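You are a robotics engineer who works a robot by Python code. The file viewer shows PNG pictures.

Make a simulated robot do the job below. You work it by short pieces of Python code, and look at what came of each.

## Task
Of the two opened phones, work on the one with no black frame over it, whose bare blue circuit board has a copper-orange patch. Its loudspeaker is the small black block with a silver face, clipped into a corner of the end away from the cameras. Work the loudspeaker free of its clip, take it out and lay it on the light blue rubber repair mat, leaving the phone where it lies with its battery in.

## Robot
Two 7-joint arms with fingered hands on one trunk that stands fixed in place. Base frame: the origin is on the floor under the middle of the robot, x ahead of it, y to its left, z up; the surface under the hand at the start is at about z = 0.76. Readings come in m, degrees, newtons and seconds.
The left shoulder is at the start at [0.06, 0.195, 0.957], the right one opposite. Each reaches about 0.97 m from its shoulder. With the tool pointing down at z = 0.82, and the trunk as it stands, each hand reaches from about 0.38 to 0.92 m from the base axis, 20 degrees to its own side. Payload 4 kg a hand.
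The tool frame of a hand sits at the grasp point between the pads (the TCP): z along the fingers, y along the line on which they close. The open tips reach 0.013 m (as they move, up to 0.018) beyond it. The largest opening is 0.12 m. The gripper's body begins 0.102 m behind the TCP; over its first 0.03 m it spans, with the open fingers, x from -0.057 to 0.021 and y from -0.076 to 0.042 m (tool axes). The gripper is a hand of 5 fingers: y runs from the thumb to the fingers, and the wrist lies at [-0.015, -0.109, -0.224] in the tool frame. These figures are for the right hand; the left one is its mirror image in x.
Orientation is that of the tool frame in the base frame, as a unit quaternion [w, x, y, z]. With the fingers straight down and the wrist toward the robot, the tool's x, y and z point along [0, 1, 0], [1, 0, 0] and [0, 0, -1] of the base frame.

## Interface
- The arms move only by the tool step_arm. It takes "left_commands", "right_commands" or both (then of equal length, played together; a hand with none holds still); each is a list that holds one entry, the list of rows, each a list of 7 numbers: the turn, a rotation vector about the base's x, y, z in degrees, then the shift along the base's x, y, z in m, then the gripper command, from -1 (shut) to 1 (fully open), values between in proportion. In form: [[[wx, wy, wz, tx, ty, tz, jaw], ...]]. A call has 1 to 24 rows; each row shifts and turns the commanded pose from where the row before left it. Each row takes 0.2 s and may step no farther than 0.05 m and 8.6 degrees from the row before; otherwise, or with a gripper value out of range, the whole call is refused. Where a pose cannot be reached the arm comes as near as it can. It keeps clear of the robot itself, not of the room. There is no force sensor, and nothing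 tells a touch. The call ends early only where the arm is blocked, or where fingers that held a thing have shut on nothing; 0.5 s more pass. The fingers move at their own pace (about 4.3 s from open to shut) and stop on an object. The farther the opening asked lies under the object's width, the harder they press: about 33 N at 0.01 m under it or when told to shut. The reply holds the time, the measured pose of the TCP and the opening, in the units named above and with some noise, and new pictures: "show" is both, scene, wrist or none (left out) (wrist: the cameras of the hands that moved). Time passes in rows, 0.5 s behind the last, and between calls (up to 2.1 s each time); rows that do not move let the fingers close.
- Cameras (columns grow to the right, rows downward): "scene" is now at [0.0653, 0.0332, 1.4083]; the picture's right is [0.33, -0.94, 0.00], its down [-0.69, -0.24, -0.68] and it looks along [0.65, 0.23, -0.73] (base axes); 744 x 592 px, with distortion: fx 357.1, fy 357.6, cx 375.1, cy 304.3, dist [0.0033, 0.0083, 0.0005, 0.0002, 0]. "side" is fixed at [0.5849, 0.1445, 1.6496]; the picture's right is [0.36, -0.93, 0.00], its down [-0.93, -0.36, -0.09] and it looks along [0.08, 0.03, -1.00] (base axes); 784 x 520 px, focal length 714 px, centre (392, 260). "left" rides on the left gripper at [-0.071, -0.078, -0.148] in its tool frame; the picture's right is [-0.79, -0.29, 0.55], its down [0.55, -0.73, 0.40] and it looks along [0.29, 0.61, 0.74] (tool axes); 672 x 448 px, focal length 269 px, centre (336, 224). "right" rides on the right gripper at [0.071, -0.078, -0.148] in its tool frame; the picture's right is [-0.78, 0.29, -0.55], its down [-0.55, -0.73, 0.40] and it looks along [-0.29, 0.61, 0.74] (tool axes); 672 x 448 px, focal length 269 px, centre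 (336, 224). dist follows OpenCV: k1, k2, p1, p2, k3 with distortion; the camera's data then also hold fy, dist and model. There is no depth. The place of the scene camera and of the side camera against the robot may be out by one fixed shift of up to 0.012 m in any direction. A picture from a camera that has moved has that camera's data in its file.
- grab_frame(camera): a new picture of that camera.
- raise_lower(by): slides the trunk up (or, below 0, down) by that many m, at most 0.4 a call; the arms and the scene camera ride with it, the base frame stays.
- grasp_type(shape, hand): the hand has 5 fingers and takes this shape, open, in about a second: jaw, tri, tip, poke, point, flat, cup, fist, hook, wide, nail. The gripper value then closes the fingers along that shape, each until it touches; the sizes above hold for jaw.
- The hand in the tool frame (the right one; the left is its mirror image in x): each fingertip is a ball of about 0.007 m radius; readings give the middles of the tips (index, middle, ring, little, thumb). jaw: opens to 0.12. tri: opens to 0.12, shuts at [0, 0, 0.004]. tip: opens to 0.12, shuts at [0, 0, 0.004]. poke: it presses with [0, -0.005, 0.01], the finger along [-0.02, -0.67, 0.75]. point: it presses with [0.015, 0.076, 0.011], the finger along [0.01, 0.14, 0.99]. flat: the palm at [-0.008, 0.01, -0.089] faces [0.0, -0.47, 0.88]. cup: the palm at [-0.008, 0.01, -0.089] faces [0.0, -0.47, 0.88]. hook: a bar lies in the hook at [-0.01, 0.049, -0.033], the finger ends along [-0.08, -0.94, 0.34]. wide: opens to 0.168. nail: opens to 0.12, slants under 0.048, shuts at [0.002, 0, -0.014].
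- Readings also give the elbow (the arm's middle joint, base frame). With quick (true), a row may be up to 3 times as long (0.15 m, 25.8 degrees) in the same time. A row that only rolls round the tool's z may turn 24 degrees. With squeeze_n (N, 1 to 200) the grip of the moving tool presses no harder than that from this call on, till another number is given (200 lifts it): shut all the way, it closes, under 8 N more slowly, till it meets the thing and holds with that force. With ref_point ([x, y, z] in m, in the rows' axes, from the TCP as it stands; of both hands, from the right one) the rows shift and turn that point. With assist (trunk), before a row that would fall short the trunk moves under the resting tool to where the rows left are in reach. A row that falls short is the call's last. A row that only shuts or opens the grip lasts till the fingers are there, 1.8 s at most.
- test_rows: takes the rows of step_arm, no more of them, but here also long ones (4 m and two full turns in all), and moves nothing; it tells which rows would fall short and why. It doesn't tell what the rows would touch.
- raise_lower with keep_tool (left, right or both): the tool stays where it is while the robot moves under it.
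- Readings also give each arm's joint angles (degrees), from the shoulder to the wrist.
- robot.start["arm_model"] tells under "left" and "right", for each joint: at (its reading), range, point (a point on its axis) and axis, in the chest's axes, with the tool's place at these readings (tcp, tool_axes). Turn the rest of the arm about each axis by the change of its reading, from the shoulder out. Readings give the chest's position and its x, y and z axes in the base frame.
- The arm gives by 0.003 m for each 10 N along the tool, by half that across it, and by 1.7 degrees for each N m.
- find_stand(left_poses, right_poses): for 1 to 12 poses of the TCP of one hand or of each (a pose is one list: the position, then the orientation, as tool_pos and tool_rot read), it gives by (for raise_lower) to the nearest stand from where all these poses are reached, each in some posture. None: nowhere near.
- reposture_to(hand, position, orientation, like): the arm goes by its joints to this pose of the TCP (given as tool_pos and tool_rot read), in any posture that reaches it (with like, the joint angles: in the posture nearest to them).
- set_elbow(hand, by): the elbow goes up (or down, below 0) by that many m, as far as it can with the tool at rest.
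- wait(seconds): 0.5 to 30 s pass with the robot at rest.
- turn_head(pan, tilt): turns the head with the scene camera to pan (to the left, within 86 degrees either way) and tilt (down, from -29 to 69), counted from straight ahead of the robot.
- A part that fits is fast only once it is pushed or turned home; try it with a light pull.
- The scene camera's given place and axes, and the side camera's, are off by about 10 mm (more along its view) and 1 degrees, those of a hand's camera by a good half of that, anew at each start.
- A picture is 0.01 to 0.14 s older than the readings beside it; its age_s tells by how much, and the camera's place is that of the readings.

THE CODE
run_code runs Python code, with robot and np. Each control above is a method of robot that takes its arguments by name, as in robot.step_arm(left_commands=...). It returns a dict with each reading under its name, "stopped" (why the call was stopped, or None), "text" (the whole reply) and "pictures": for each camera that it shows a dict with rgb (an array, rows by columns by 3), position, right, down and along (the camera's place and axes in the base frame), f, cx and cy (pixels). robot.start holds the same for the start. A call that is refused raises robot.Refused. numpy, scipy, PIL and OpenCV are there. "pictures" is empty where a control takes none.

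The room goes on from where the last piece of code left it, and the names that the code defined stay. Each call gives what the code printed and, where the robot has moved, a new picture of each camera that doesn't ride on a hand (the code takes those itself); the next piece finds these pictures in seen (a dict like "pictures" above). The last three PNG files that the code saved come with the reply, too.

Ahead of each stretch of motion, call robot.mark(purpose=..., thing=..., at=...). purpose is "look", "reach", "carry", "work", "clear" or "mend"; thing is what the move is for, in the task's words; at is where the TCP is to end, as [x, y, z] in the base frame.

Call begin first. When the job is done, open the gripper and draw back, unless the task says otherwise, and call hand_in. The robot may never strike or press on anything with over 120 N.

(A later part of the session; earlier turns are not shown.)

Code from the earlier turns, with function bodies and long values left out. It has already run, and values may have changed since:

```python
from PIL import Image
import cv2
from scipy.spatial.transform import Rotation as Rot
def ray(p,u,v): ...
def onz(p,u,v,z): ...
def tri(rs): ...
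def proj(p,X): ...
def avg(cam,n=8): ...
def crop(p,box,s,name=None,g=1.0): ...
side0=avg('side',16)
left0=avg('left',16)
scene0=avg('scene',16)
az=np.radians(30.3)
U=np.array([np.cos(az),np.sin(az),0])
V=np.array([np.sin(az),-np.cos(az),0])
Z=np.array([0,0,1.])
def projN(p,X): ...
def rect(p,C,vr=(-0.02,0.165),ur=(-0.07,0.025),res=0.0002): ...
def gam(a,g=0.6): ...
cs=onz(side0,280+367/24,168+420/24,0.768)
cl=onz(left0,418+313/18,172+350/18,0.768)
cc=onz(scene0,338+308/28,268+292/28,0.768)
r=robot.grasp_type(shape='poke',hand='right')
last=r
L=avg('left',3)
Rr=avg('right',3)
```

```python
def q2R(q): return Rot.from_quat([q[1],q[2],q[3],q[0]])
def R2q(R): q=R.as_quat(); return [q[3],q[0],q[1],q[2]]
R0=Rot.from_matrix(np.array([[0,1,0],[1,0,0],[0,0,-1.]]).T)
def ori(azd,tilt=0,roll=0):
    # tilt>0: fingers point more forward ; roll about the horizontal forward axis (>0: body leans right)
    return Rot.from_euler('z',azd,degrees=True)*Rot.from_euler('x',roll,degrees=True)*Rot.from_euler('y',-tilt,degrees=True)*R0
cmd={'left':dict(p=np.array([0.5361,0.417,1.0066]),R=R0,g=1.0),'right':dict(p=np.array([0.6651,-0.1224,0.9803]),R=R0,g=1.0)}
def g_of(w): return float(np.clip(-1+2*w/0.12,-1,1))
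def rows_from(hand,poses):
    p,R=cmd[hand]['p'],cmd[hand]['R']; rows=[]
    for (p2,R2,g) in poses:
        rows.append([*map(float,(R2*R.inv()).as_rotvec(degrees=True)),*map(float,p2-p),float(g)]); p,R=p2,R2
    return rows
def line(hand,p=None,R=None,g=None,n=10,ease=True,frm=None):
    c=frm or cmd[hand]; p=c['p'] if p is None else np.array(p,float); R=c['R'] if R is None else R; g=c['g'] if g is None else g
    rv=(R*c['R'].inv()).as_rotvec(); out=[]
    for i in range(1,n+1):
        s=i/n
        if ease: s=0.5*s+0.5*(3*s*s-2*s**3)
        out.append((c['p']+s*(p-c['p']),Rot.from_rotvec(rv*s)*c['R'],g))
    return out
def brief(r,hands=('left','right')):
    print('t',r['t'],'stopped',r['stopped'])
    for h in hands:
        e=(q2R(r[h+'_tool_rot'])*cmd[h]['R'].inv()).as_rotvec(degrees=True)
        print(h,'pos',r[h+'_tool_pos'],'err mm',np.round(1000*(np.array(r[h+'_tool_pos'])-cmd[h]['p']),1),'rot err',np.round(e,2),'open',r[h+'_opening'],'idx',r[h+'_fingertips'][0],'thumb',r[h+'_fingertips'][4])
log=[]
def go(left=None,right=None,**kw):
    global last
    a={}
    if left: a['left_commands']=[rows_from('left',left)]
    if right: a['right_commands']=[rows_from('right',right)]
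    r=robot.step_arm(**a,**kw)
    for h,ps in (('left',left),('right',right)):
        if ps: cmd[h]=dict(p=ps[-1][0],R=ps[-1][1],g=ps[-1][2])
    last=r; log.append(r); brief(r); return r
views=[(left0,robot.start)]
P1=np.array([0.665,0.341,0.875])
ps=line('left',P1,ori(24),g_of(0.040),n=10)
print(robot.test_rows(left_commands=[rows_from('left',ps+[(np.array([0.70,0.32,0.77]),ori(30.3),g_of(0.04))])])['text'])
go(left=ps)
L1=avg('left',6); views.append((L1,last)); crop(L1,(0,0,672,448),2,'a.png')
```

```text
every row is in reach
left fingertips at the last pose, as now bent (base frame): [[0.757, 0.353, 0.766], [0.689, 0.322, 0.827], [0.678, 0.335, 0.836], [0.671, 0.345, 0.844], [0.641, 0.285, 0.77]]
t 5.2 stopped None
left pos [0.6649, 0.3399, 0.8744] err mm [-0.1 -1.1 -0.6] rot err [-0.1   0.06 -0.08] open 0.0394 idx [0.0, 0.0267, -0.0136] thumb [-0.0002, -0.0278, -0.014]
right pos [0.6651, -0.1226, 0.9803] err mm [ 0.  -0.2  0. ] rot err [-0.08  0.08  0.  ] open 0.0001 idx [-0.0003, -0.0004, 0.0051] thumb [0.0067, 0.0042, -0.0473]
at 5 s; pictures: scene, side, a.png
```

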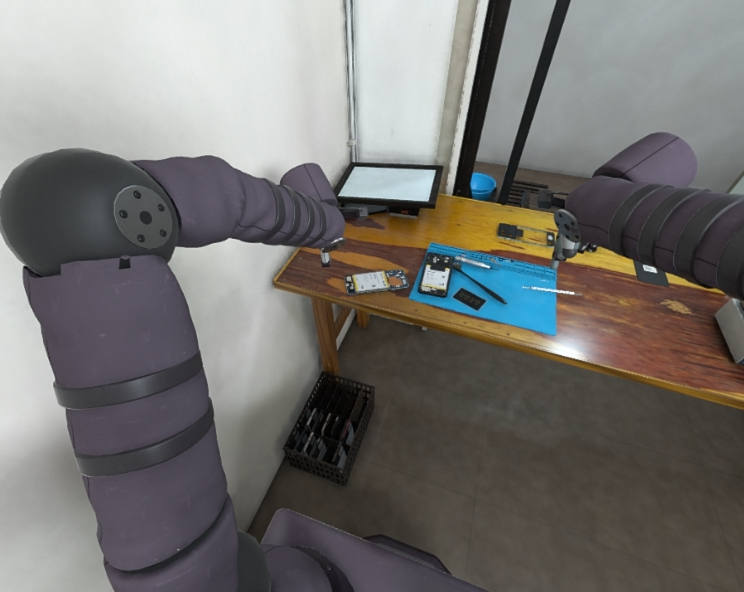

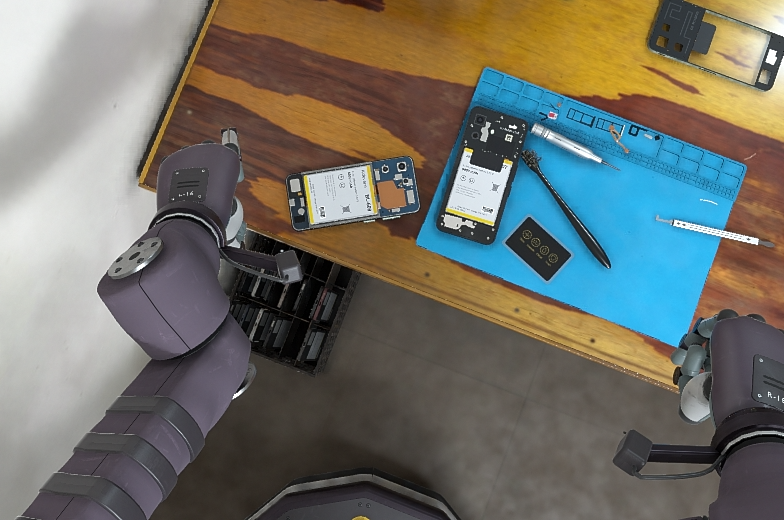

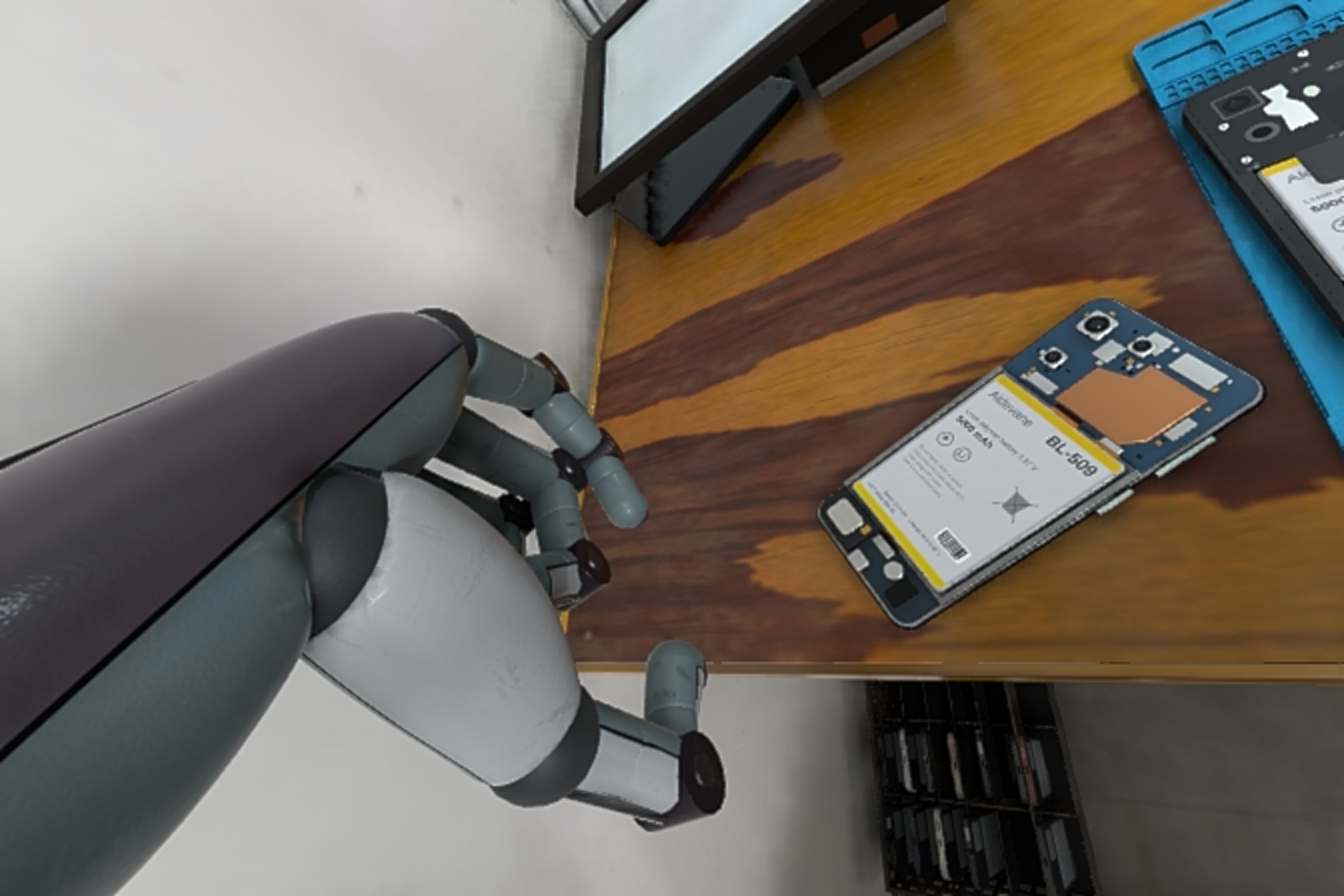

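```python
P2=np.array([0.699,0.321,0.797])
robot.mark(purpose="reach",thing="loudspeaker",at=list(P2))
go(left=line('left',P2,ori(30.3),n=7))
L2=avg('left',12); views.append((L2,last)); crop(L2,(0,0,672,448),2,'a.png')
crop(L2,(285,220,425,380),7,'b.png',0.6)
crop(L1,(400,235,480,320),12,'c.png',0.6)
```

```text
t 7.6 stopped None
left pos [0.698, 0.3181, 0.797] err mm [-1.  -2.9  0. ] rot err [ 0.    0.   -0.46] open 0.0394 idx [0.0, 0.0267, -0.0136] thumb [-0.0002, -0.0278, -0.014]
right pos [0.6652, -0.1228, 0.9803] err mm [ 0.1 -0.4  0. ] rot err [0.08 0.08 0.  ] open 0.0001 idx [-0.0003, -0.0004, 0.0051] thumb [0.0067, 0.0042, -0.0473]
at 8 s; pictures: scene, side, a.png, b.png, c.png
```

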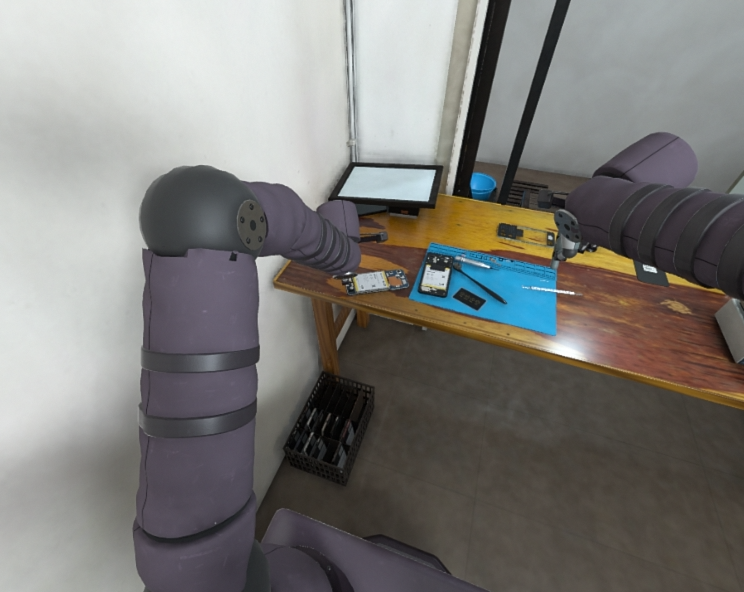

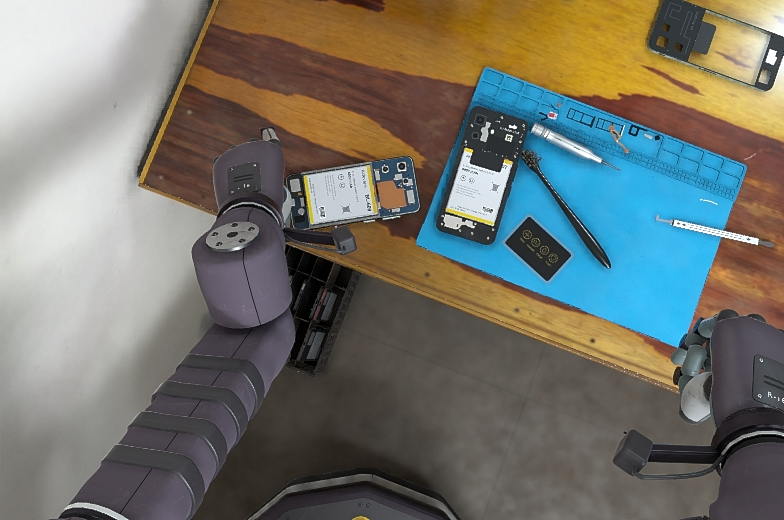

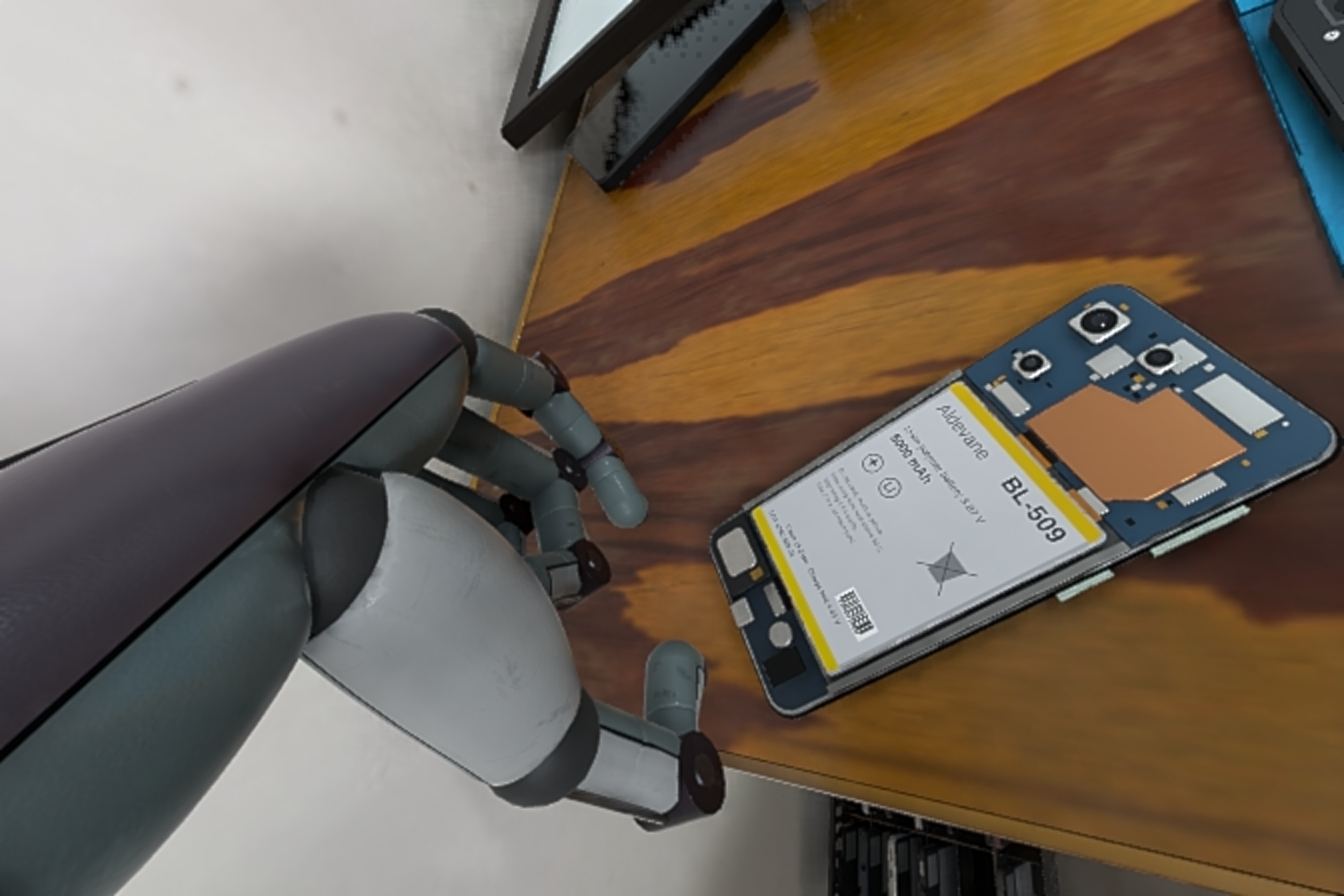

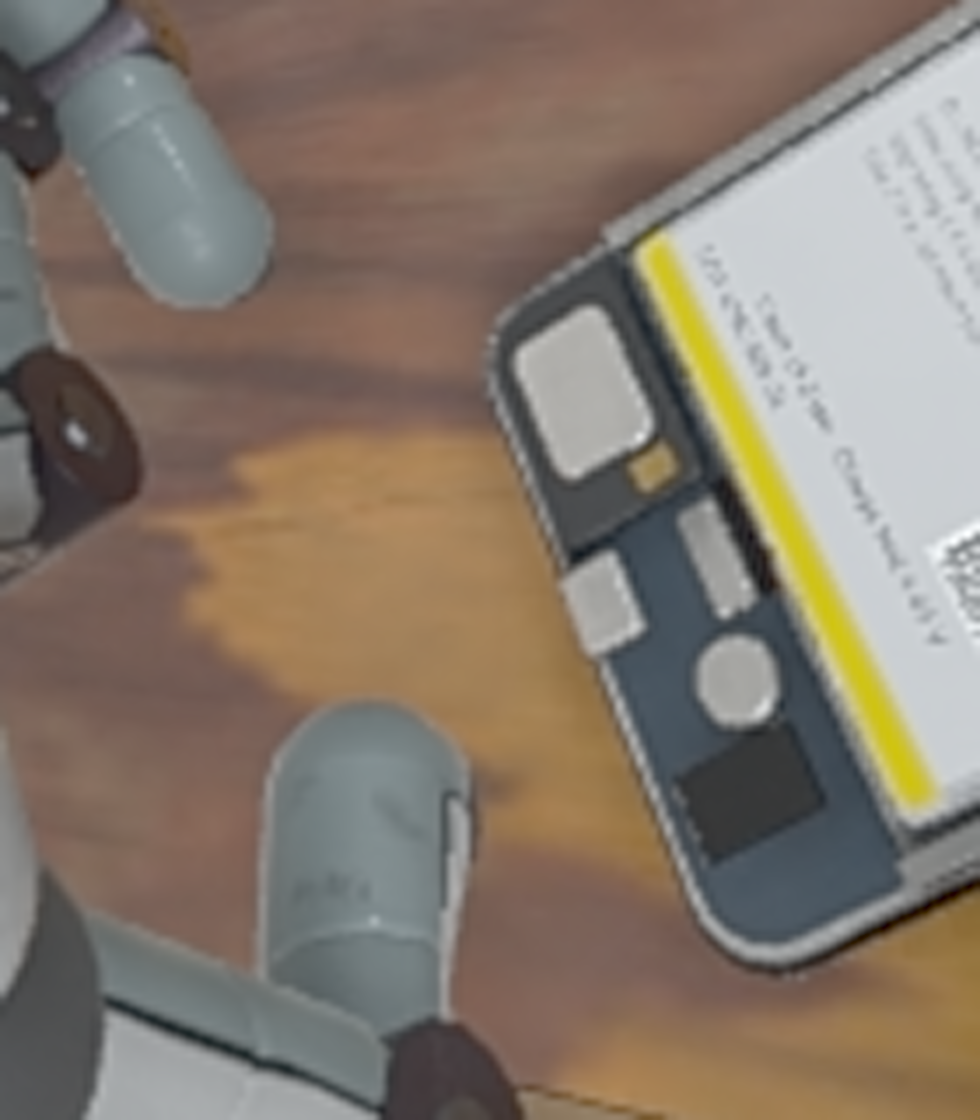

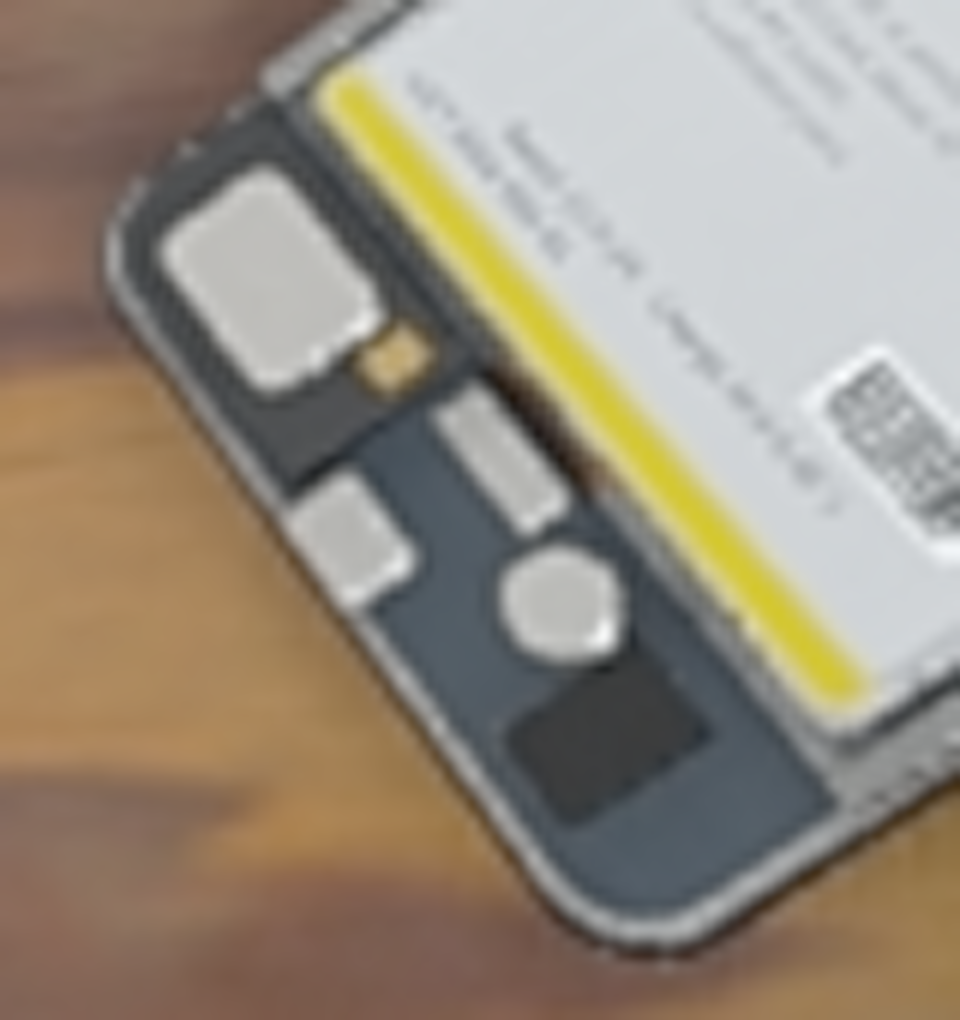

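```python
r=robot.grab_frame(camera='left'); print(r['text']); print(r.keys())
for p,rd in views:
    Rt=q2R(rd['left_tool_rot']); print(Rt.inv().apply(p['position']-rd['left_tool_pos']),Rt.inv().apply(p['right']),Rt.inv().apply(p['down']),Rt.inv().apply(p['along']))
print(L2['position'],r['pictures']['left']['position'])
spk={'L0':(418+313/18,172+350/18),'L1':(400+272/12,235+280/12),'L2':(285+583/7,220+392/7)}
print(tri([ray(left0,*spk['L0']),ray(L1,*spk['L1']),ray(L2,*spk['L2'])]))
for p,k in ((left0,'L0'),(L1,'L1'),(L2,'L2')): print(onz(p,*spk[k],0.768))
Rt=q2R(last['left_tool_rot'])
for i in (0,4): print(proj(L2,np.array(last['left_tool_pos'])+Rt.apply(last['left_fingertips'][i])))
c1=onz(L1,*spk['L1'],0.768);c2=onz(L2,*spk['L2'],0.768)
Image.fromarray(np.vstack([gam(rect(side0,cs)),gam(rect(L1,c1)),gam(rect(L2,c2))])).save('a.png')
```

```text
taken
dict_keys(['stopped', 'text', 'taken', 'pictures'])
[-0.0716 -0.0784 -0.1475] [-0.7852 -0.2909  0.5467] [ 0.5497 -0.734   0.3989] [0.2853 0.6137 0.7362]
[-0.0713 -0.0784 -0.1481] [-0.7852 -0.2897  0.5473] [ 0.5488 -0.7351  0.3982] [0.287  0.613  0.7362]
[-0.0717 -0.0779 -0.1488] [-0.7863 -0.2881  0.5466] [ 0.5466 -0.7369  0.3979] [0.2881 0.6115 0.7369]
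[0.6661 0.2171 0.9458] [0.6661 0.2171 0.9458]
(array([0.7133, 0.3137, 0.7686]), [np.float64(0.0011641431813454273), np.float64(0.000379251389657353), np.float64(0.00124360695547953)])
[0.7148 0.3143 0.768 ]
[0.7137 0.3136 0.768 ]
[0.7122 0.3133 0.768 ]
[317.5264 247.2272]
[341.3496 323.7347]
at 8 s; pictures: a.png
```

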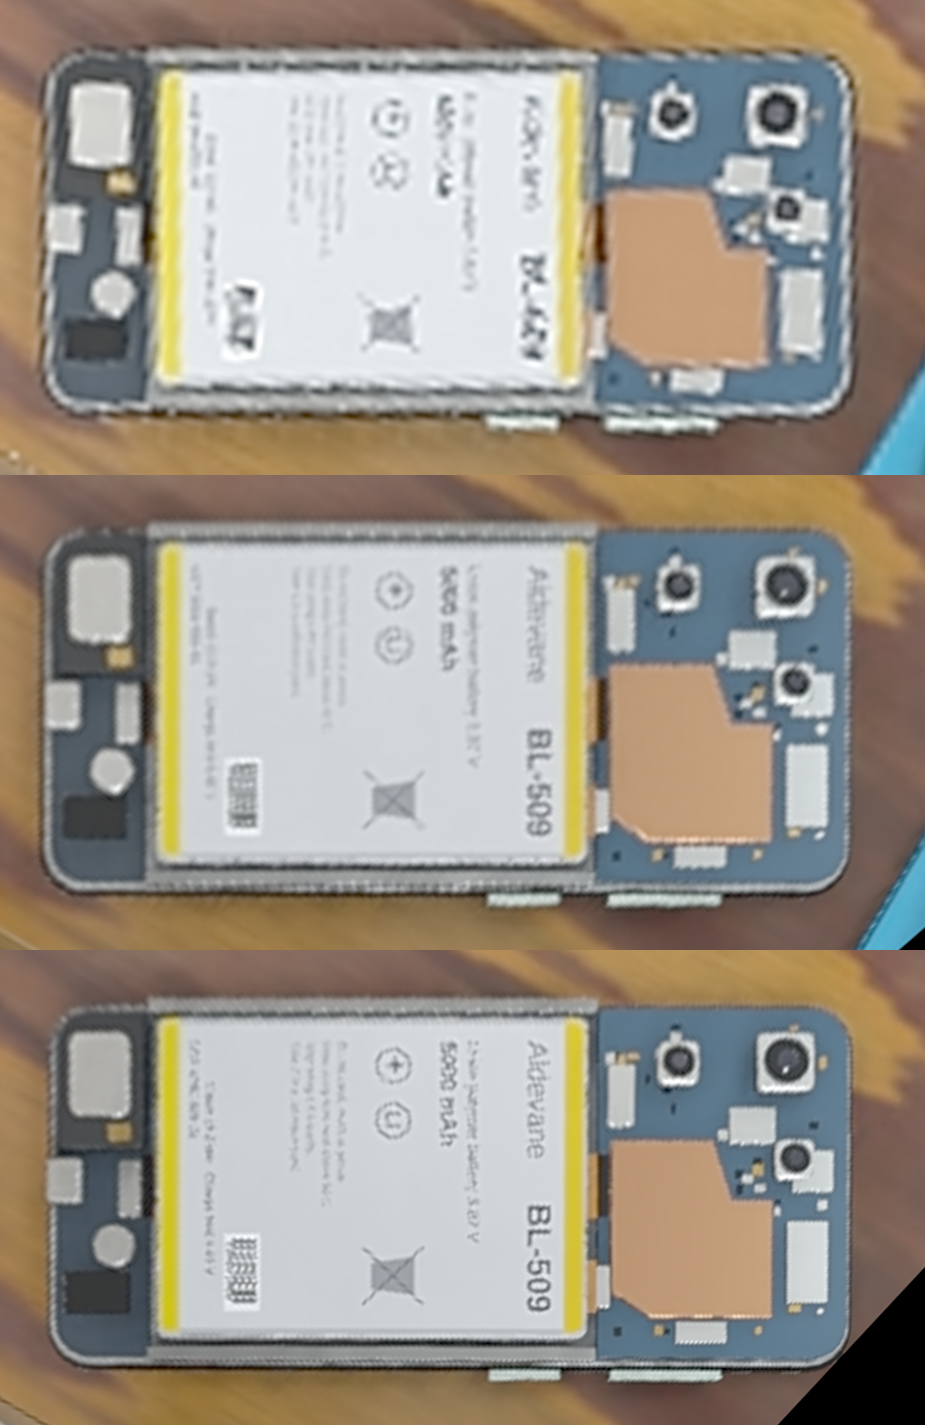

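```python
from scipy.optimize import least_squares
from scipy.ndimage import gaussian_filter
def patch(p,X,hv,hu,res=0.0002):
    vs=np.arange(-hv,hv+1e-9,res); us=np.arange(hu,-hu-1e-9,-res)
    G=X+vs[None,:,None]*V+us[:,None,None]*U
    a,b=projN(p,G); H,W=p['rgb'].shape[:2]
    if a.min()<1 or b.min()<1 or a.max()>W-1 or b.max()>H-1: return None
    return cv2.remap(np.asarray(p['rgb'],np.float32),(a-0.5).astype(np.float32),(b-0.5).astype(np.float32),cv2.INTER_CUBIC)
def match(pref,Xref,p,X,hv,hu,m=0.003,res=0.0002,blur=2.5):
    T=patch(pref,Xref,hv,hu,res); I=patch(p,X,hv+m,hu+m,res)
    if T is None or I is None: return None
    T=cv2.GaussianBlur(T,(0,0),blur); I=cv2.GaussianBlur(I,(0,0),blur*0.6)
    c=cv2.matchTemplate(I,T,cv2.TM_CCOEFF_NORMED); i,j=np.unravel_index(c.argmax(),c.shape)
    if i in(0,c.shape[0]-1) or j in (0,c.shape[1]-1): return None
    di=0.5*(c[i-1,j]-c[i+1,j])/(c[i-1,j]-2*c[i,j]+c[i+1,j]); dj=0.5*(c[i,j-1]-c[i,j+1])/(c[i,j-1]-2*c[i,j]+c[i,j+1])
    Y=X+V*((j+dj)*res-m)-U*((i+di)*res-m)
    return np.array(projN(p,Y)),c[i,j]
feats={'spk':(100,125,.0075,.0105),'gold':(120,183,.0034,.003),'usb':(65,230,.0048,.006),'conn':(130,238,.0036,.007),'coin':(113,296,.0055,.0055),'blk':(97,343,.0078,.0056),
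'b_qr':(241,320,.006,.009),'b_plus':(393,116,.005,.005),'b_li':(394,170,.005,.005),'b_bin':(392,326,.007,.007),'b_bl':(541,310,.004,.012),'b_mah':(449,135,.003,.011),
'cam1':(678,110,.004,.004),'cam2':(783,110,.005,.005),'sh1':(752,175,.006,.005),'sh2':(807,310,.0055,.01),'sh3':(700,382,.0065,.003),'cu1':(722,215,.005,.008),'cu2':(632,355,.005,.005),'hole':(617,382,.002,.002)}
imgs={'L0':(left0,cl,'left'),'L1':(L1,c1,'left'),'L2':(L2,c2,'left'),'side':(side0,cs,'side'),'scene':(scene0,cc,'scene')}
obs=[];pts={}
offs={k:V*(-0.02+f[0]*0.0002)+U*(0.025-f[1]*0.0002) for k,f in feats.items()}
def add_view(name,p,c,thr=0.7,m=0.003,skip=()):
    out=[]
    for k,f in feats.items():
        if k in skip: continue
        mm=match(L2,c2+offs[k],p,c+offs[k],f[2],f[3],m)
        if mm and mm[1]>thr: obs.append((name,k,mm[0])); out.append((k,round(float(mm[1]),2)))
    print(name,out)
for k in feats: pts[k]=c2+offs[k]
for n,(p,c,cam) in imgs.items(): add_view(n,p,c)
# fingertip circle fits
def circ(p,c0,r0,a0,a1):
    im=np.asarray(p['rgb'],np.float32); f=im[...,0]-0.5*(im[...,1]+im[...,2]); f=f/(im.sum(2)+30)
    P=[]
    for a in np.radians(np.linspace(a0,a1,25)):
        rs=np.linspace(r0-4,r0+4,81); xs=c0[0]+rs*np.cos(a); ys=c0[1]+rs*np.sin(a)
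        v=cv2.remap(f,(xs-0.5).astype(np.float32)[None],(ys-0.5).astype(np.float32)[None],cv2.INTER_LINEAR)[0]
        t=(v[:15].mean()+v[-15:].mean())/2; i=np.argmax(v>t); P.append((xs[i],ys[i]))
    P=np.array(P); d=np.c_[(P[:,0]-p['cx'])/p['f'],(P[:,1]-p['cy'])/p['f'],np.ones(len(P))]; d/=np.linalg.norm(d,axis=1)[:,None]
    w=np.linalg.lstsq(d,np.ones(len(d)),rcond=None)[0]; ang=np.arccos(1/np.linalg.norm(w)); w/=np.linalg.norm(w)
    return np.array([p['cx']+p['f']*w[0]/w[2],p['cy']+p['f']*w[1]/w[2]]),ang,np.std(np.arccos(d@w))*p['f'],P
ci=circ(L2,(313.3,253.1),10.9,-20,140); ct=circ(L2,(338.1,334.3),14.3,-170,-10)
print(ci[:3],ct[:3], 'radii',np.sin(ci[1])*0.1846,np.sin(ct[1])*0.1597)
print(circ(L1,(313.3,253.1),10.9,-20,140)[:3])
a=crop(L2,(290,225,370,375),7,None,0.6).copy()
for P in (ci[3],ct[3],[ci[0],ct[0]]):
    for x,y in P: cv2.circle(a,(int((x-290)*7),int((y-225)*7)),2,(255,0,0),-1)
Image.fromarray(a).save('a.png')
```

```text
L0 [('spk', 0.96), ('gold', 0.9), ('usb', 0.9), ('conn', 0.94), ('coin', 0.94), ('blk', 0.88), ('b_qr', 0.9), ('b_plus', 0.78), ('b_li', 0.78), ('b_bin', 0.98), ('b_bl', 0.83), ('b_mah', 0.89), ('cam1', 0.78), ('cam2', 0.83), ('sh1', 0.96), ('sh2', 0.96), ('sh3', 0.95), ('cu1', 0.94), ('cu2', 0.92), ('hole', 0.91)]
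L1 [('spk', 0.99), ('gold', 0.96), ('usb', 0.96), ('conn', 0.98), ('coin', 0.98), ('blk', 0.91), ('b_qr', 0.97), ('b_plus', 0.95), ('b_li', 0.94), ('b_bin', 0.99), ('b_bl', 0.98), ('b_mah', 0.96), ('cam1', 0.96), ('cam2', 0.96), ('sh1', 0.98), ('sh2', 0.99), ('sh3', 0.93), ('cu1', 0.99), ('cu2', 0.96), ('hole', 0.98)]
L2 [('spk', 1.0), ('gold', 0.98), ('usb', 0.99), ('conn', 1.0), ('coin', 1.0), ('blk', 0.96), ('b_qr', 0.97), ('b_plus', 0.97), ('b_li', 0.95), ('b_bin', 0.99), ('b_bl', 0.95), ('b_mah', 0.97), ('cam1', 0.97), ('cam2', 0.98), ('sh1', 0.99), ('sh2', 0.99), ('sh3', 0.98), ('cu1', 0.99), ('cu2', 0.99), ('hole', 0.99)]
side [('spk', 0.98), ('gold', 0.94), ('usb', 0.94), ('conn', 0.97), ('coin', 0.98), ('blk', 0.9), ('b_qr', 0.88), ('b_plus', 0.8), ('b_li', 0.75), ('b_bin', 0.97), ('b_bl', 0.81), ('b_mah', 0.83), ('cam1', 0.94), ('cam2', 0.94), ('sh1', 0.95), ('sh2', 0.96), ('sh3', 0.93), ('cu1', 0.97), ('cu2', 0.96), ('hole', 0.94)]
scene [('spk', 0.91), ('usb', 0.9), ('conn', 0.86), ('coin', 0.86), ('b_qr', 0.77), ('b_bin', 0.91), ('b_mah', 0.72), ('sh1', 0.81), ('sh3', 0.81)]
(array([313.5617, 253.6935]), np.float64(0.03893446954692275), np.float64(0.1650908770075959)) (array([337.7064, 336.7088]), np.float64(0.053795286734399816), np.float64(0.18522726455827906)) radii 0.0071854873523493 0.00858696420971544
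(array([313.4513, 253.6694]), np.float64(0.03900027934786514), np.float64(0.13209415917530165))
at 8 s; pictures: a.png
```

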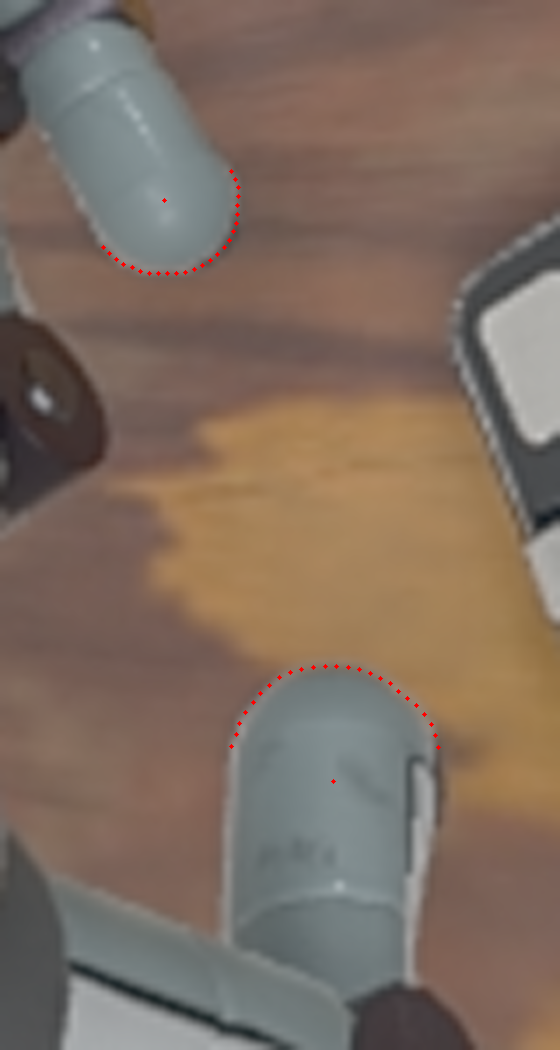

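```python
Rs=q2R(robot.start['left_tool_rot'])
a=crop(left0,(240,170,340,260),10,None,0.7).copy()
for i in range(5):
    x,y=proj(left0,np.array(robot.start['left_tool_pos'])+Rs.apply(robot.start['left_fingertips'][i])); print(i,x,y)
    cv2.circle(a,(int((x-240)*10),int((y-170)*10)),4,(255,0,0),-1)
Image.fromarray(a).save('a.png')
a=crop(L,(240,170,340,260),10,None,0.7).copy()
x,y=proj(L,np.array([0.5361,0.417,1.0066])+Rs.apply([0.0001,0.0672,0.0053])); print(x,y)
cv2.circle(a,(int((x-240)*10),int((y-170)*10)),4,(255,0,0),-1)
Image.fromarray(a).save('b.png')
crop(side0,(0,160,140,370),5,'c.png',0.8)
```

```text
0 323.2339263319414 213.2363121297859
1 308.1631593598608 222.80612149602334
2 287.8837846669331 231.4785894652318
3 259.2414799597074 231.04001231212922
4 379.0566619349562 400.89230476614705
317.5419816513613 216.08206022774633
at 8 s; pictures: a.png, b.png, c.png
```

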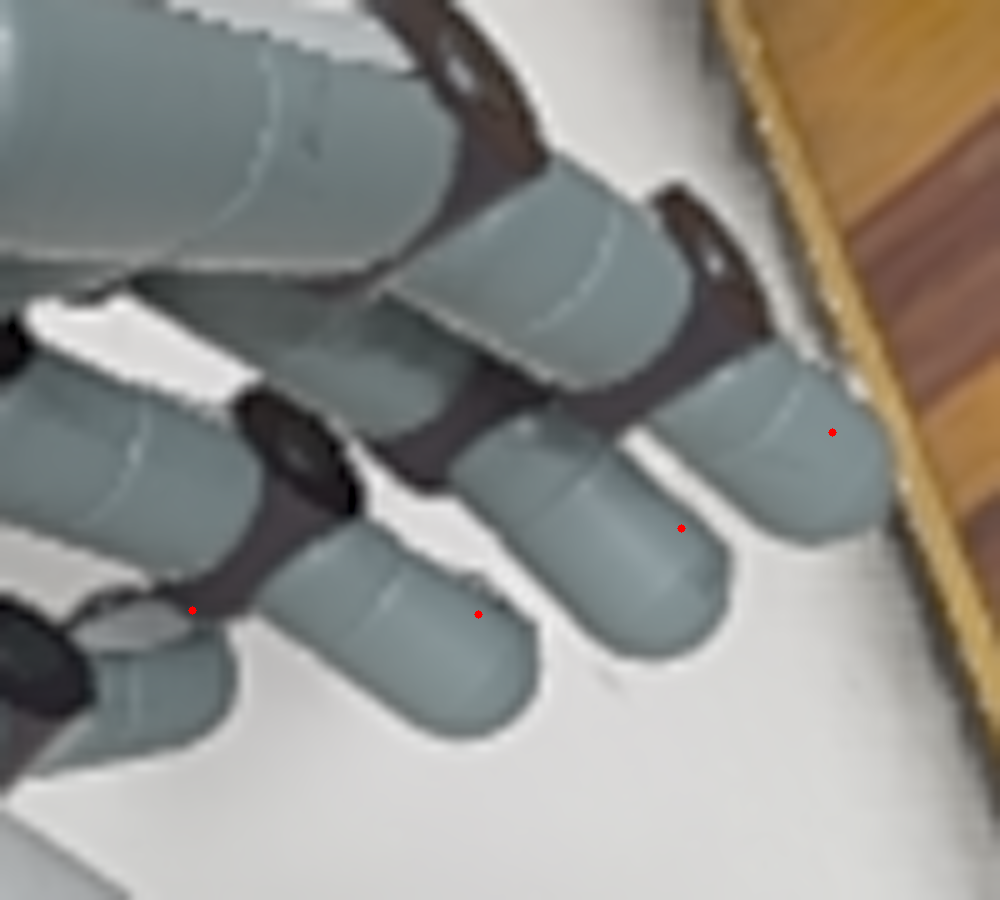

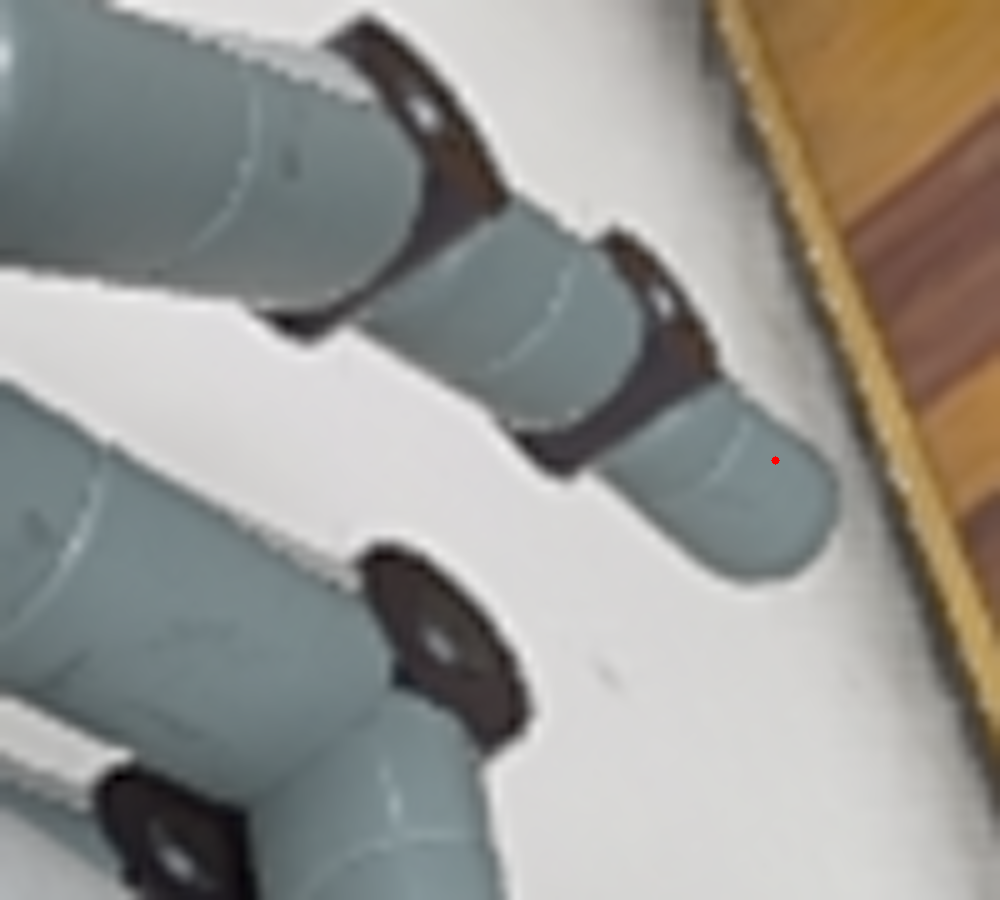

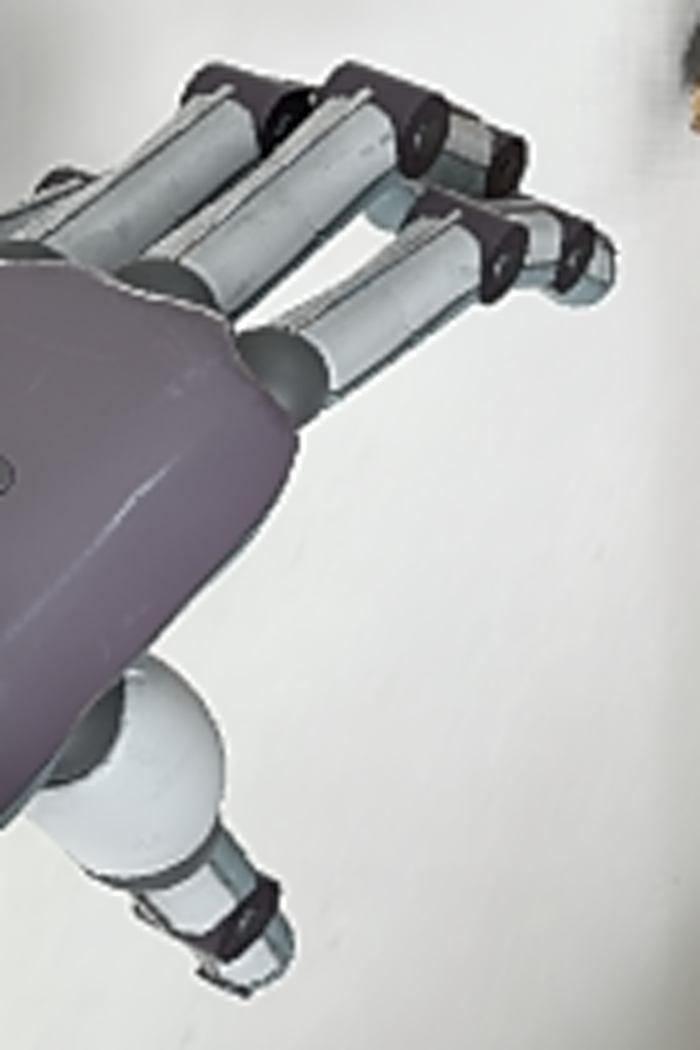

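```python
# table points
tab={}
for v in np.arange(-0.04,0.2,0.02):
    for u in np.arange(-0.11,0.16,0.02):
        if -0.03<v<0.17 and -0.082<u<0.04: continue
        X=c2+V*v+U*u-Z*0.0075
        if X[0]<0.675: continue
        T=patch(L2,X,.01,.01,0.0004)
        if T is None: continue
        if (T[...,2]>T[...,0]*0.95).mean()>0.01: continue
        g=cv2.GaussianBlur(T[...,0],(0,0),2); gy,gx=np.gradient(g); ev=np.linalg.eigvalsh([[np.mean(gx*gx),np.mean(gx*gy)],[np.mean(gx*gy),np.mean(gy*gy)]])
        if ev[0]>0.25: tab['t_%d_%d'%(round(v*100),round(u*100))]=X-c2
print(len(tab))
def add_tab(name,p,c):
    n=0
    for k,o in tab.items():
        mm=match(L2,c2+o,p,c+o,.01,.01,0.004,0.0004,1.5)
        if mm and mm[1]>0.93: obs.append((name,k,mm[0])); n+=1
    print(name,n)
for k,o in tab.items(): pts[k]=c2+o
for n,(p,c,cam) in imgs.items(): add_tab(n,p,c)
def Rc(p): return np.array([p['right'],p['down'],p['along']]).T
camT={'left':(np.array([-0.0713,-0.0782,-0.1479]),Rot.from_matrix(np.array([[-0.7852,-0.2903,0.547],[0.5492,-0.7346,0.3985],[0.2861,0.6133,0.7362]]).T).as_matrix())}
Mx=np.diag([-1,1,1.]); camT['right']=(Mx@camT['left'][0],Mx@camT['left'][1]@Mx)
ft=robot.start['left_fingertips']
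tips=[('left',ft[0],(321.2,216.0)),('left',ft[1],(305.0,227.8)),('left',ft[2],(286.1,236.1)),('left',ft[3],(256.2,237.5)),('left',[0.0001,0.0672,0.0053],(315.4,219.7)),('left',[0,0.0267,-0.0136],(313.5,253.7)),('left',[-0.0002,-0.0278,-0.014],(337.7,336.3))]
def adj(p,d):
    R=Rc(p); R2=R@Rot.from_rotvec(d[3:6]).as_matrix(); q=dict(p); q['position']=p['position']+R@d[:3]; q['right'],q['down'],q['along']=R2.T; return q
def BA(verbose=True):
    global cal,P3,vadj
    cnt={}
    for n,k,uv in obs: cnt[k]=cnt.get(k,0)+1
    keys=[k for k in pts if cnt.get(k,0)>=3]; cams=['left','right','side','scene']; vn=[n for n in imgs if imgs[n][2] in('left','right')]
    ki={k:i for i,k in enumerate(keys)}
    O={n:([ki[k] for m,k,uv in obs if m==n and k in ki],np.array([uv for m,k,uv in obs if m==n and k in ki])) for n in imgs}
    def unpack(x):
        cal={c:x[6*i:6*i+6] for i,c in enumerate(cams)}; o=24
        va={n:x[o+6*i:o+6*i+6] for i,n in enumerate(vn)}; o+=6*len(vn)
        return cal,va,x[o:].reshape(-1,3)
    def res(x,pr=False):
        cal,va,P=unpack(x); out=[]
        for n,(p,c,cam) in imgs.items():
            q=adj(p,cal[cam])
            if n in va: q=adj(q,va[n]); out+= [va[n][:3]/0.0004,va[n][3:]/0.0015]
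            a,b=projN(q,P[O[n][0]]); e=(np.c_[a,b]-O[n][1]); out.append(e.ravel()/0.2)
            if pr: print(n,'rms px',np.sqrt((e**2).mean()).round(3))
        for c in cams:
            s=(0.004,0.008) if c in('left','right') else (0.01,0.015)
            out+=[cal[c][:3]/s[0],cal[c][3:]/s[1]]
        for c,X,uv in tips:
            t,R=camT[c]; q=adj(dict(position=t,right=R[:,0],down=R[:,1],along=R[:,2],f=269.2,cx=336,cy=224),cal[c]); e=proj(q,X)-uv; out.append(e/0.8)
            if pr: print('tip',e)
        for pre,s in(('b_',0.0001),('t_',0.0002)):
            z=P[[i for k,i in ki.items() if k.startswith(pre)],2]
            if len(z): out.append((z-z.mean())/s)
        return np.concatenate(out)
    x0=np.r_[np.zeros(24+6*len(vn)),np.array([pts[k] for k in keys]).ravel()]
    s=least_squares(res,x0,loss='soft_l1',x_scale=0.001)
    cal,vadj,P=unpack(s.x); P3={k:P[i] for k,i in ki.items()}
    C=np.linalg.inv(s.jac.T@s.jac); sd=unpack(np.sqrt(np.diag(C)))
    if verbose:
        res(s.x,True)
        for c in cams: print(c,cal[c][:3]*1000,np.degrees(cal[c][3:]))
        print('spk',P3['spk'],'sd',sd[2][ki['spk']])
        for k in keys:
            d=(P3[k]-P3['spk'])*1000; print(k,'v %.1f u %.1f z %.2f'%(d@V,d@U,d[2]))
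BA()
```

```text
18
L0 16
L1 16
L2 18
side 15
scene 9
L0 rms px 0.091
L1 rms px 0.071
L2 rms px 0.065
side rms px 0.085
scene rms px 0.205
tip [0.0972 1.6368]
tip [ 0.8903 -0.4006]
tip [-0.9979  0.2449]
tip [-0.7185 -1.2276]
tip [0.2143 0.8569]
tip [-0.0147  0.0786]
tip [ 0.2574 -0.8101]
left [ 2.2013 -4.8751  6.5178] [-0.3073 -0.0891  0.229 ]
right [0. 0. 0.] [0. 0. 0.]
side [13.9959 -8.1265  3.3596] [ 0.412  -0.2272 -0.0411]
scene [ 5.5442 -9.8638 13.0477] [ 0.0338  0.7433 -0.0367]
spk [0.7182 0.3142 0.7655] sd [0.0007 0.001  0.0012]
spk v 0.0 u 0.0 z 0.00
gold v 4.2 u -11.9 z 0.61
usb v -7.4 u -20.3 z -1.18
conn v 5.5 u -21.7 z -1.72
coin v 2.1 u -33.5 z -1.49
blk v -1.5 u -42.7 z -2.92
b_qr v 28.2 u -38.8 z 0.98
b_plus v 58.1 u 1.2 z 0.97
b_li v 58.3 u -9.4 z 0.98
b_bin v 57.9 u -40.1 z 0.98
b_bl v 87.2 u -37.0 z 0.98
b_mah v 69.1 u -2.6 z 0.97
cam1 v 114.3 u 2.6 z 0.42
cam2 v 134.8 u 2.4 z 0.70
sh1 v 129.3 u -9.7 z -0.82
sh2 v 140.2 u -36.5 z -0.80
sh3 v 119.1 u -50.8 z -0.84
cu1 v 123.4 u -17.7 z -0.86
cu2 v 105.7 u -45.4 z -1.25
hole v 102.7 u -50.7 z -1.26
t_-4_1 v -39.4 u 9.6 z -6.57
t_-2_9 v -19.3 u 87.8 z -6.49
t_-2_13 v -19.3 u 127.1 z -6.53
t_0_7 v 0.4 u 68.1 z -6.48
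t_0_9 v 0.4 u 87.8 z -6.50
t_0_13 v 0.3 u 127.2 z -6.54
t_2_5 v 20.0 u 48.6 z -6.51
t_2_7 v 20.2 u 68.2 z -6.50
t_2_13 v 20.2 u 127.0 z -6.51
t_4_5 v 39.7 u 48.5 z -6.53
t_6_9 v 59.4 u 87.6 z -6.50
t_6_11 v 59.6 u 107.2 z -6.47
t_10_7 v 98.8 u 67.8 z -6.49
t_12_5 v 118.2 u 48.4 z -6.53
t_12_7 v 118.3 u 67.9 z -6.54
t_14_13 v 137.7 u 126.3 z -6.50
at 8 s; pictures: none, as the robot has not moved
```

```python
def calv(n):
    p,c,cam=imgs[n]; q=adj(p,cal[cam])
    return adj(q,vadj[n]) if n in vadj else q
SP=P3['spk'].copy()
def grid(a,vr,ur,res,step=0.005):
    a=a.copy()
    for v in np.arange(np.ceil(vr[0]/step)*step,vr[1],step):
        for u in np.arange(np.ceil(ur[0]/step)*step,ur[1],step):
            cv2.circle(a,(int(round((v-vr[0])/res)),int(round((ur[1]-u)/res))),2 if abs(u)+abs(v)>1e-6 else 4,(255,0,0),-1)
    return a
vr=(-0.016,0.018);ur=(-0.03,0.02);res=0.0001
row=[grid(gam(rect(calv(n),SP,vr,ur,res),0.5),vr,ur,res) for n in ('side','L0','L1','L2')]
Image.fromarray(np.hstack(row)).save('a.png')
import matplotlib; matplotlib.use('Agg'); import matplotlib.pyplot as plt
fig,ax=plt.subplots(4,1,figsize=(13,14))
for n in ('side','L0','L1','L2'):
    q=calv(n)
    A=rect(q,SP,(-0.001,0.001),(-0.025,0.02),0.0001).mean((1,2)); ax[0].plot(20-0.1*np.arange(len(A)),A,label=n)
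    A=rect(q,SP,(0.000,0.007),(0.005,0.02),0.0001).mean((1,2)); ax[1].plot(20-0.1*np.arange(len(A)),A)
    A=rect(q,SP,(-0.016,0.016),(-0.007,0.003),0.0001).mean((0,2)); ax[2].plot(-16+0.1*np.arange(len(A)),A)
    A=rect(q,SP,(0.000,0.007),(-0.066,-0.048),0.0001).mean((1,2)); ax[3].plot(-48-0.1*np.arange(len(A)),A)
for a in ax: a.grid(which='both'); a.minorticks_on()
ax[0].legend(); plt.tight_layout(); plt.savefig('b.png',dpi=85); plt.close()
```

```text
Traceback (most recent call last):
  File "code12", line 15, in <module>
    import matplotlib; matplotlib.use('Agg'); import matplotlib.pyplot as plt
    ^^^^^^^^^^^^^^^^^
ModuleNotFoundError: No module named 'matplotlib'
at 8 s; pictures: a.png
```

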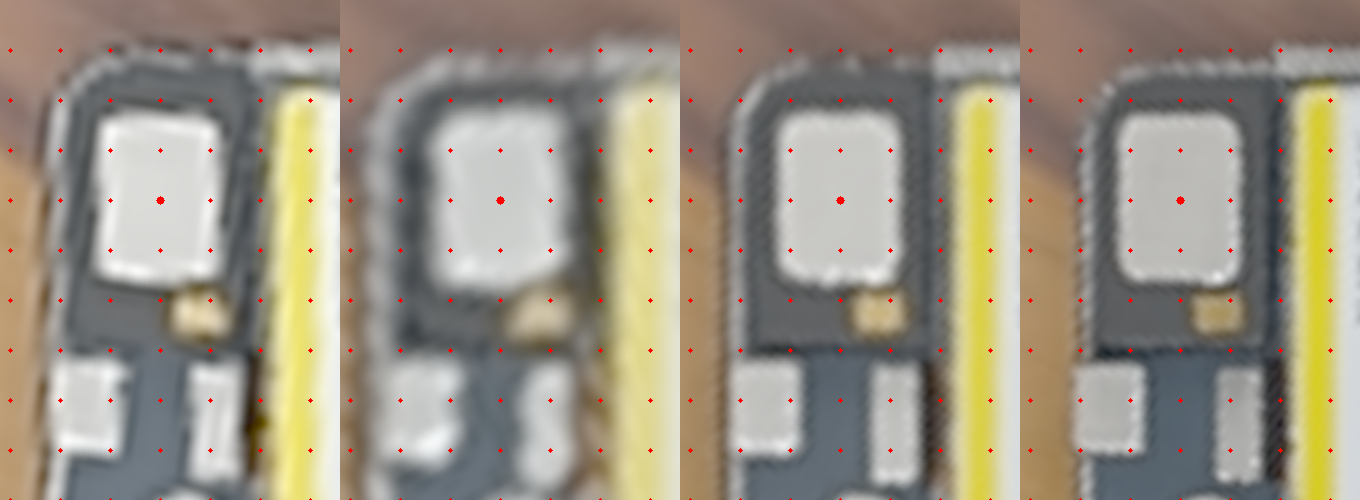

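```python
def spheres(hand,p,R):
    caps=[((-0.075,-0.085,-0.157),(-0.075,-0.085,-0.157),0.024),((-0.075,-0.085,-0.157),(-0.02,-0.06,-0.16),0.014),((0.015,-0.045,-0.14),(0.017,0,-0.09),0.043),((0.015,-0.06,-0.16),(0.015,-0.125,-0.245),0.052),((0.01,0.025,-0.05),(0.04,0.02,-0.06),0.022)]
    if hand=='left': caps+=[((-0.005,-0.03,-0.11),(0,-0.05,-0.06),0.022),((0,-0.05,-0.06),(0,-0.05,-0.028),0.013),((0,0.03,-0.085),(0,0.05,-0.045),0.012),((0,0.05,-0.045),(0,0.027,-0.014),0.011)]
    else: caps+=[((-0.005,-0.03,-0.11),(-0.005,-0.035,-0.055),0.022),((0,0.03,-0.085),(0,0.03,-0.04),0.012),((0,0.03,-0.04),(0,0.005,-0.002),0.009)]
    P=[];r=[]
    for a,b,rr in caps:
        for s in np.linspace(0,1,6): P.append(np.array(a)*(1-s)+np.array(b)*s); r.append(rr)
    P=np.array(P)
    if hand=='right': P[:,0]*=-1
    return p+R.apply(P),np.array(r)
def clear(pl,Rl,pr,Rr_):
    A,ra=spheres('left',pl,Rl);B,rb=spheres('right',pr,Rr_)
    return (np.linalg.norm(A[:,None]-B[None],axis=2)-ra[:,None]-rb[None]).min()
RL=ori(30.3); PG=SP-0.001*U+Z*(-0.0095)
tipR=np.array([-0.0003,-0.0004,0.0051])
out=[]
for vv in (0.06,0.07,0.08):
  press=SP+vv*V-0.012*U+Z*(0.001+0.007)
  for azd in range(40,101,10):
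    for tilt in (10,20,30,40):
        for roll in (0,10,20,30):
            R=ori(azd,tilt,roll); p=press-R.apply(tipR)
            w=p+R.apply([-0.015,-0.109,-0.224]); reach=np.linalg.norm(w-[0.06,-0.195,0.957])
            c=min(clear(PG+Z*h,RL,p,R) for h in (0,0.02,0.04))
            B,rb=spheres('right',p,R)
            out.append((vv,azd,tilt,roll,round(c,3),round(reach,3),round((B[:-6,2]-rb[:-6]).min()-0.759,3),np.round(p+R.apply(camT['right'][0]),3)))
for o in out:
    if o[0]==0.07 and o[5]<0.69 and o[4]>0.02: print(o)
```

```text
(0.07, 40, 30, 30, np.float64(0.028), np.float64(0.631), np.float64(0.025), array([0.623, 0.167, 0.89 ]))
(0.07, 40, 40, 20, np.float64(0.022), np.float64(0.603), np.float64(0.017), array([0.594, 0.18 , 0.861]))
(0.07, 40, 40, 30, np.float64(0.034), np.float64(0.609), np.float64(0.016), array([0.604, 0.168, 0.867]))
(0.07, 50, 30, 20, np.float64(0.021), np.float64(0.647), np.float64(0.027), array([0.624, 0.16 , 0.886]))
(0.07, 50, 30, 30, np.float64(0.037), np.float64(0.658), np.float64(0.025), array([0.639, 0.147, 0.89 ]))
(0.07, 50, 40, 20, np.float64(0.03), np.float64(0.626), np.float64(0.017), array([0.608, 0.155, 0.861]))
(0.07, 50, 40, 30, np.float64(0.043), np.float64(0.634), np.float64(0.016), array([0.62 , 0.145, 0.867]))
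(0.07, 60, 30, 20, np.float64(0.032), np.float64(0.676), np.float64(0.027), array([0.641, 0.141, 0.886]))
(0.07, 60, 40, 10, np.float64(0.025), np.float64(0.643), np.float64(0.017), array([0.613, 0.14 , 0.852]))
(0.07, 60, 40, 20, np.float64(0.038), np.float64(0.655), np.float64(0.017), array([0.626, 0.133, 0.861]))
(0.07, 60, 40, 30, np.float64(0.051), np.float64(0.667), np.float64(0.016), array([0.64 , 0.125, 0.867]))
(0.07, 70, 40, 0, np.float64(0.022), np.float64(0.661), np.float64(0.016), array([0.622, 0.124, 0.841]))
(0.07, 70, 40, 10, np.float64(0.034), np.float64(0.676), np.float64(0.017), array([0.634, 0.119, 0.852]))
at 8 s; pictures: none, as the robot has not moved
```

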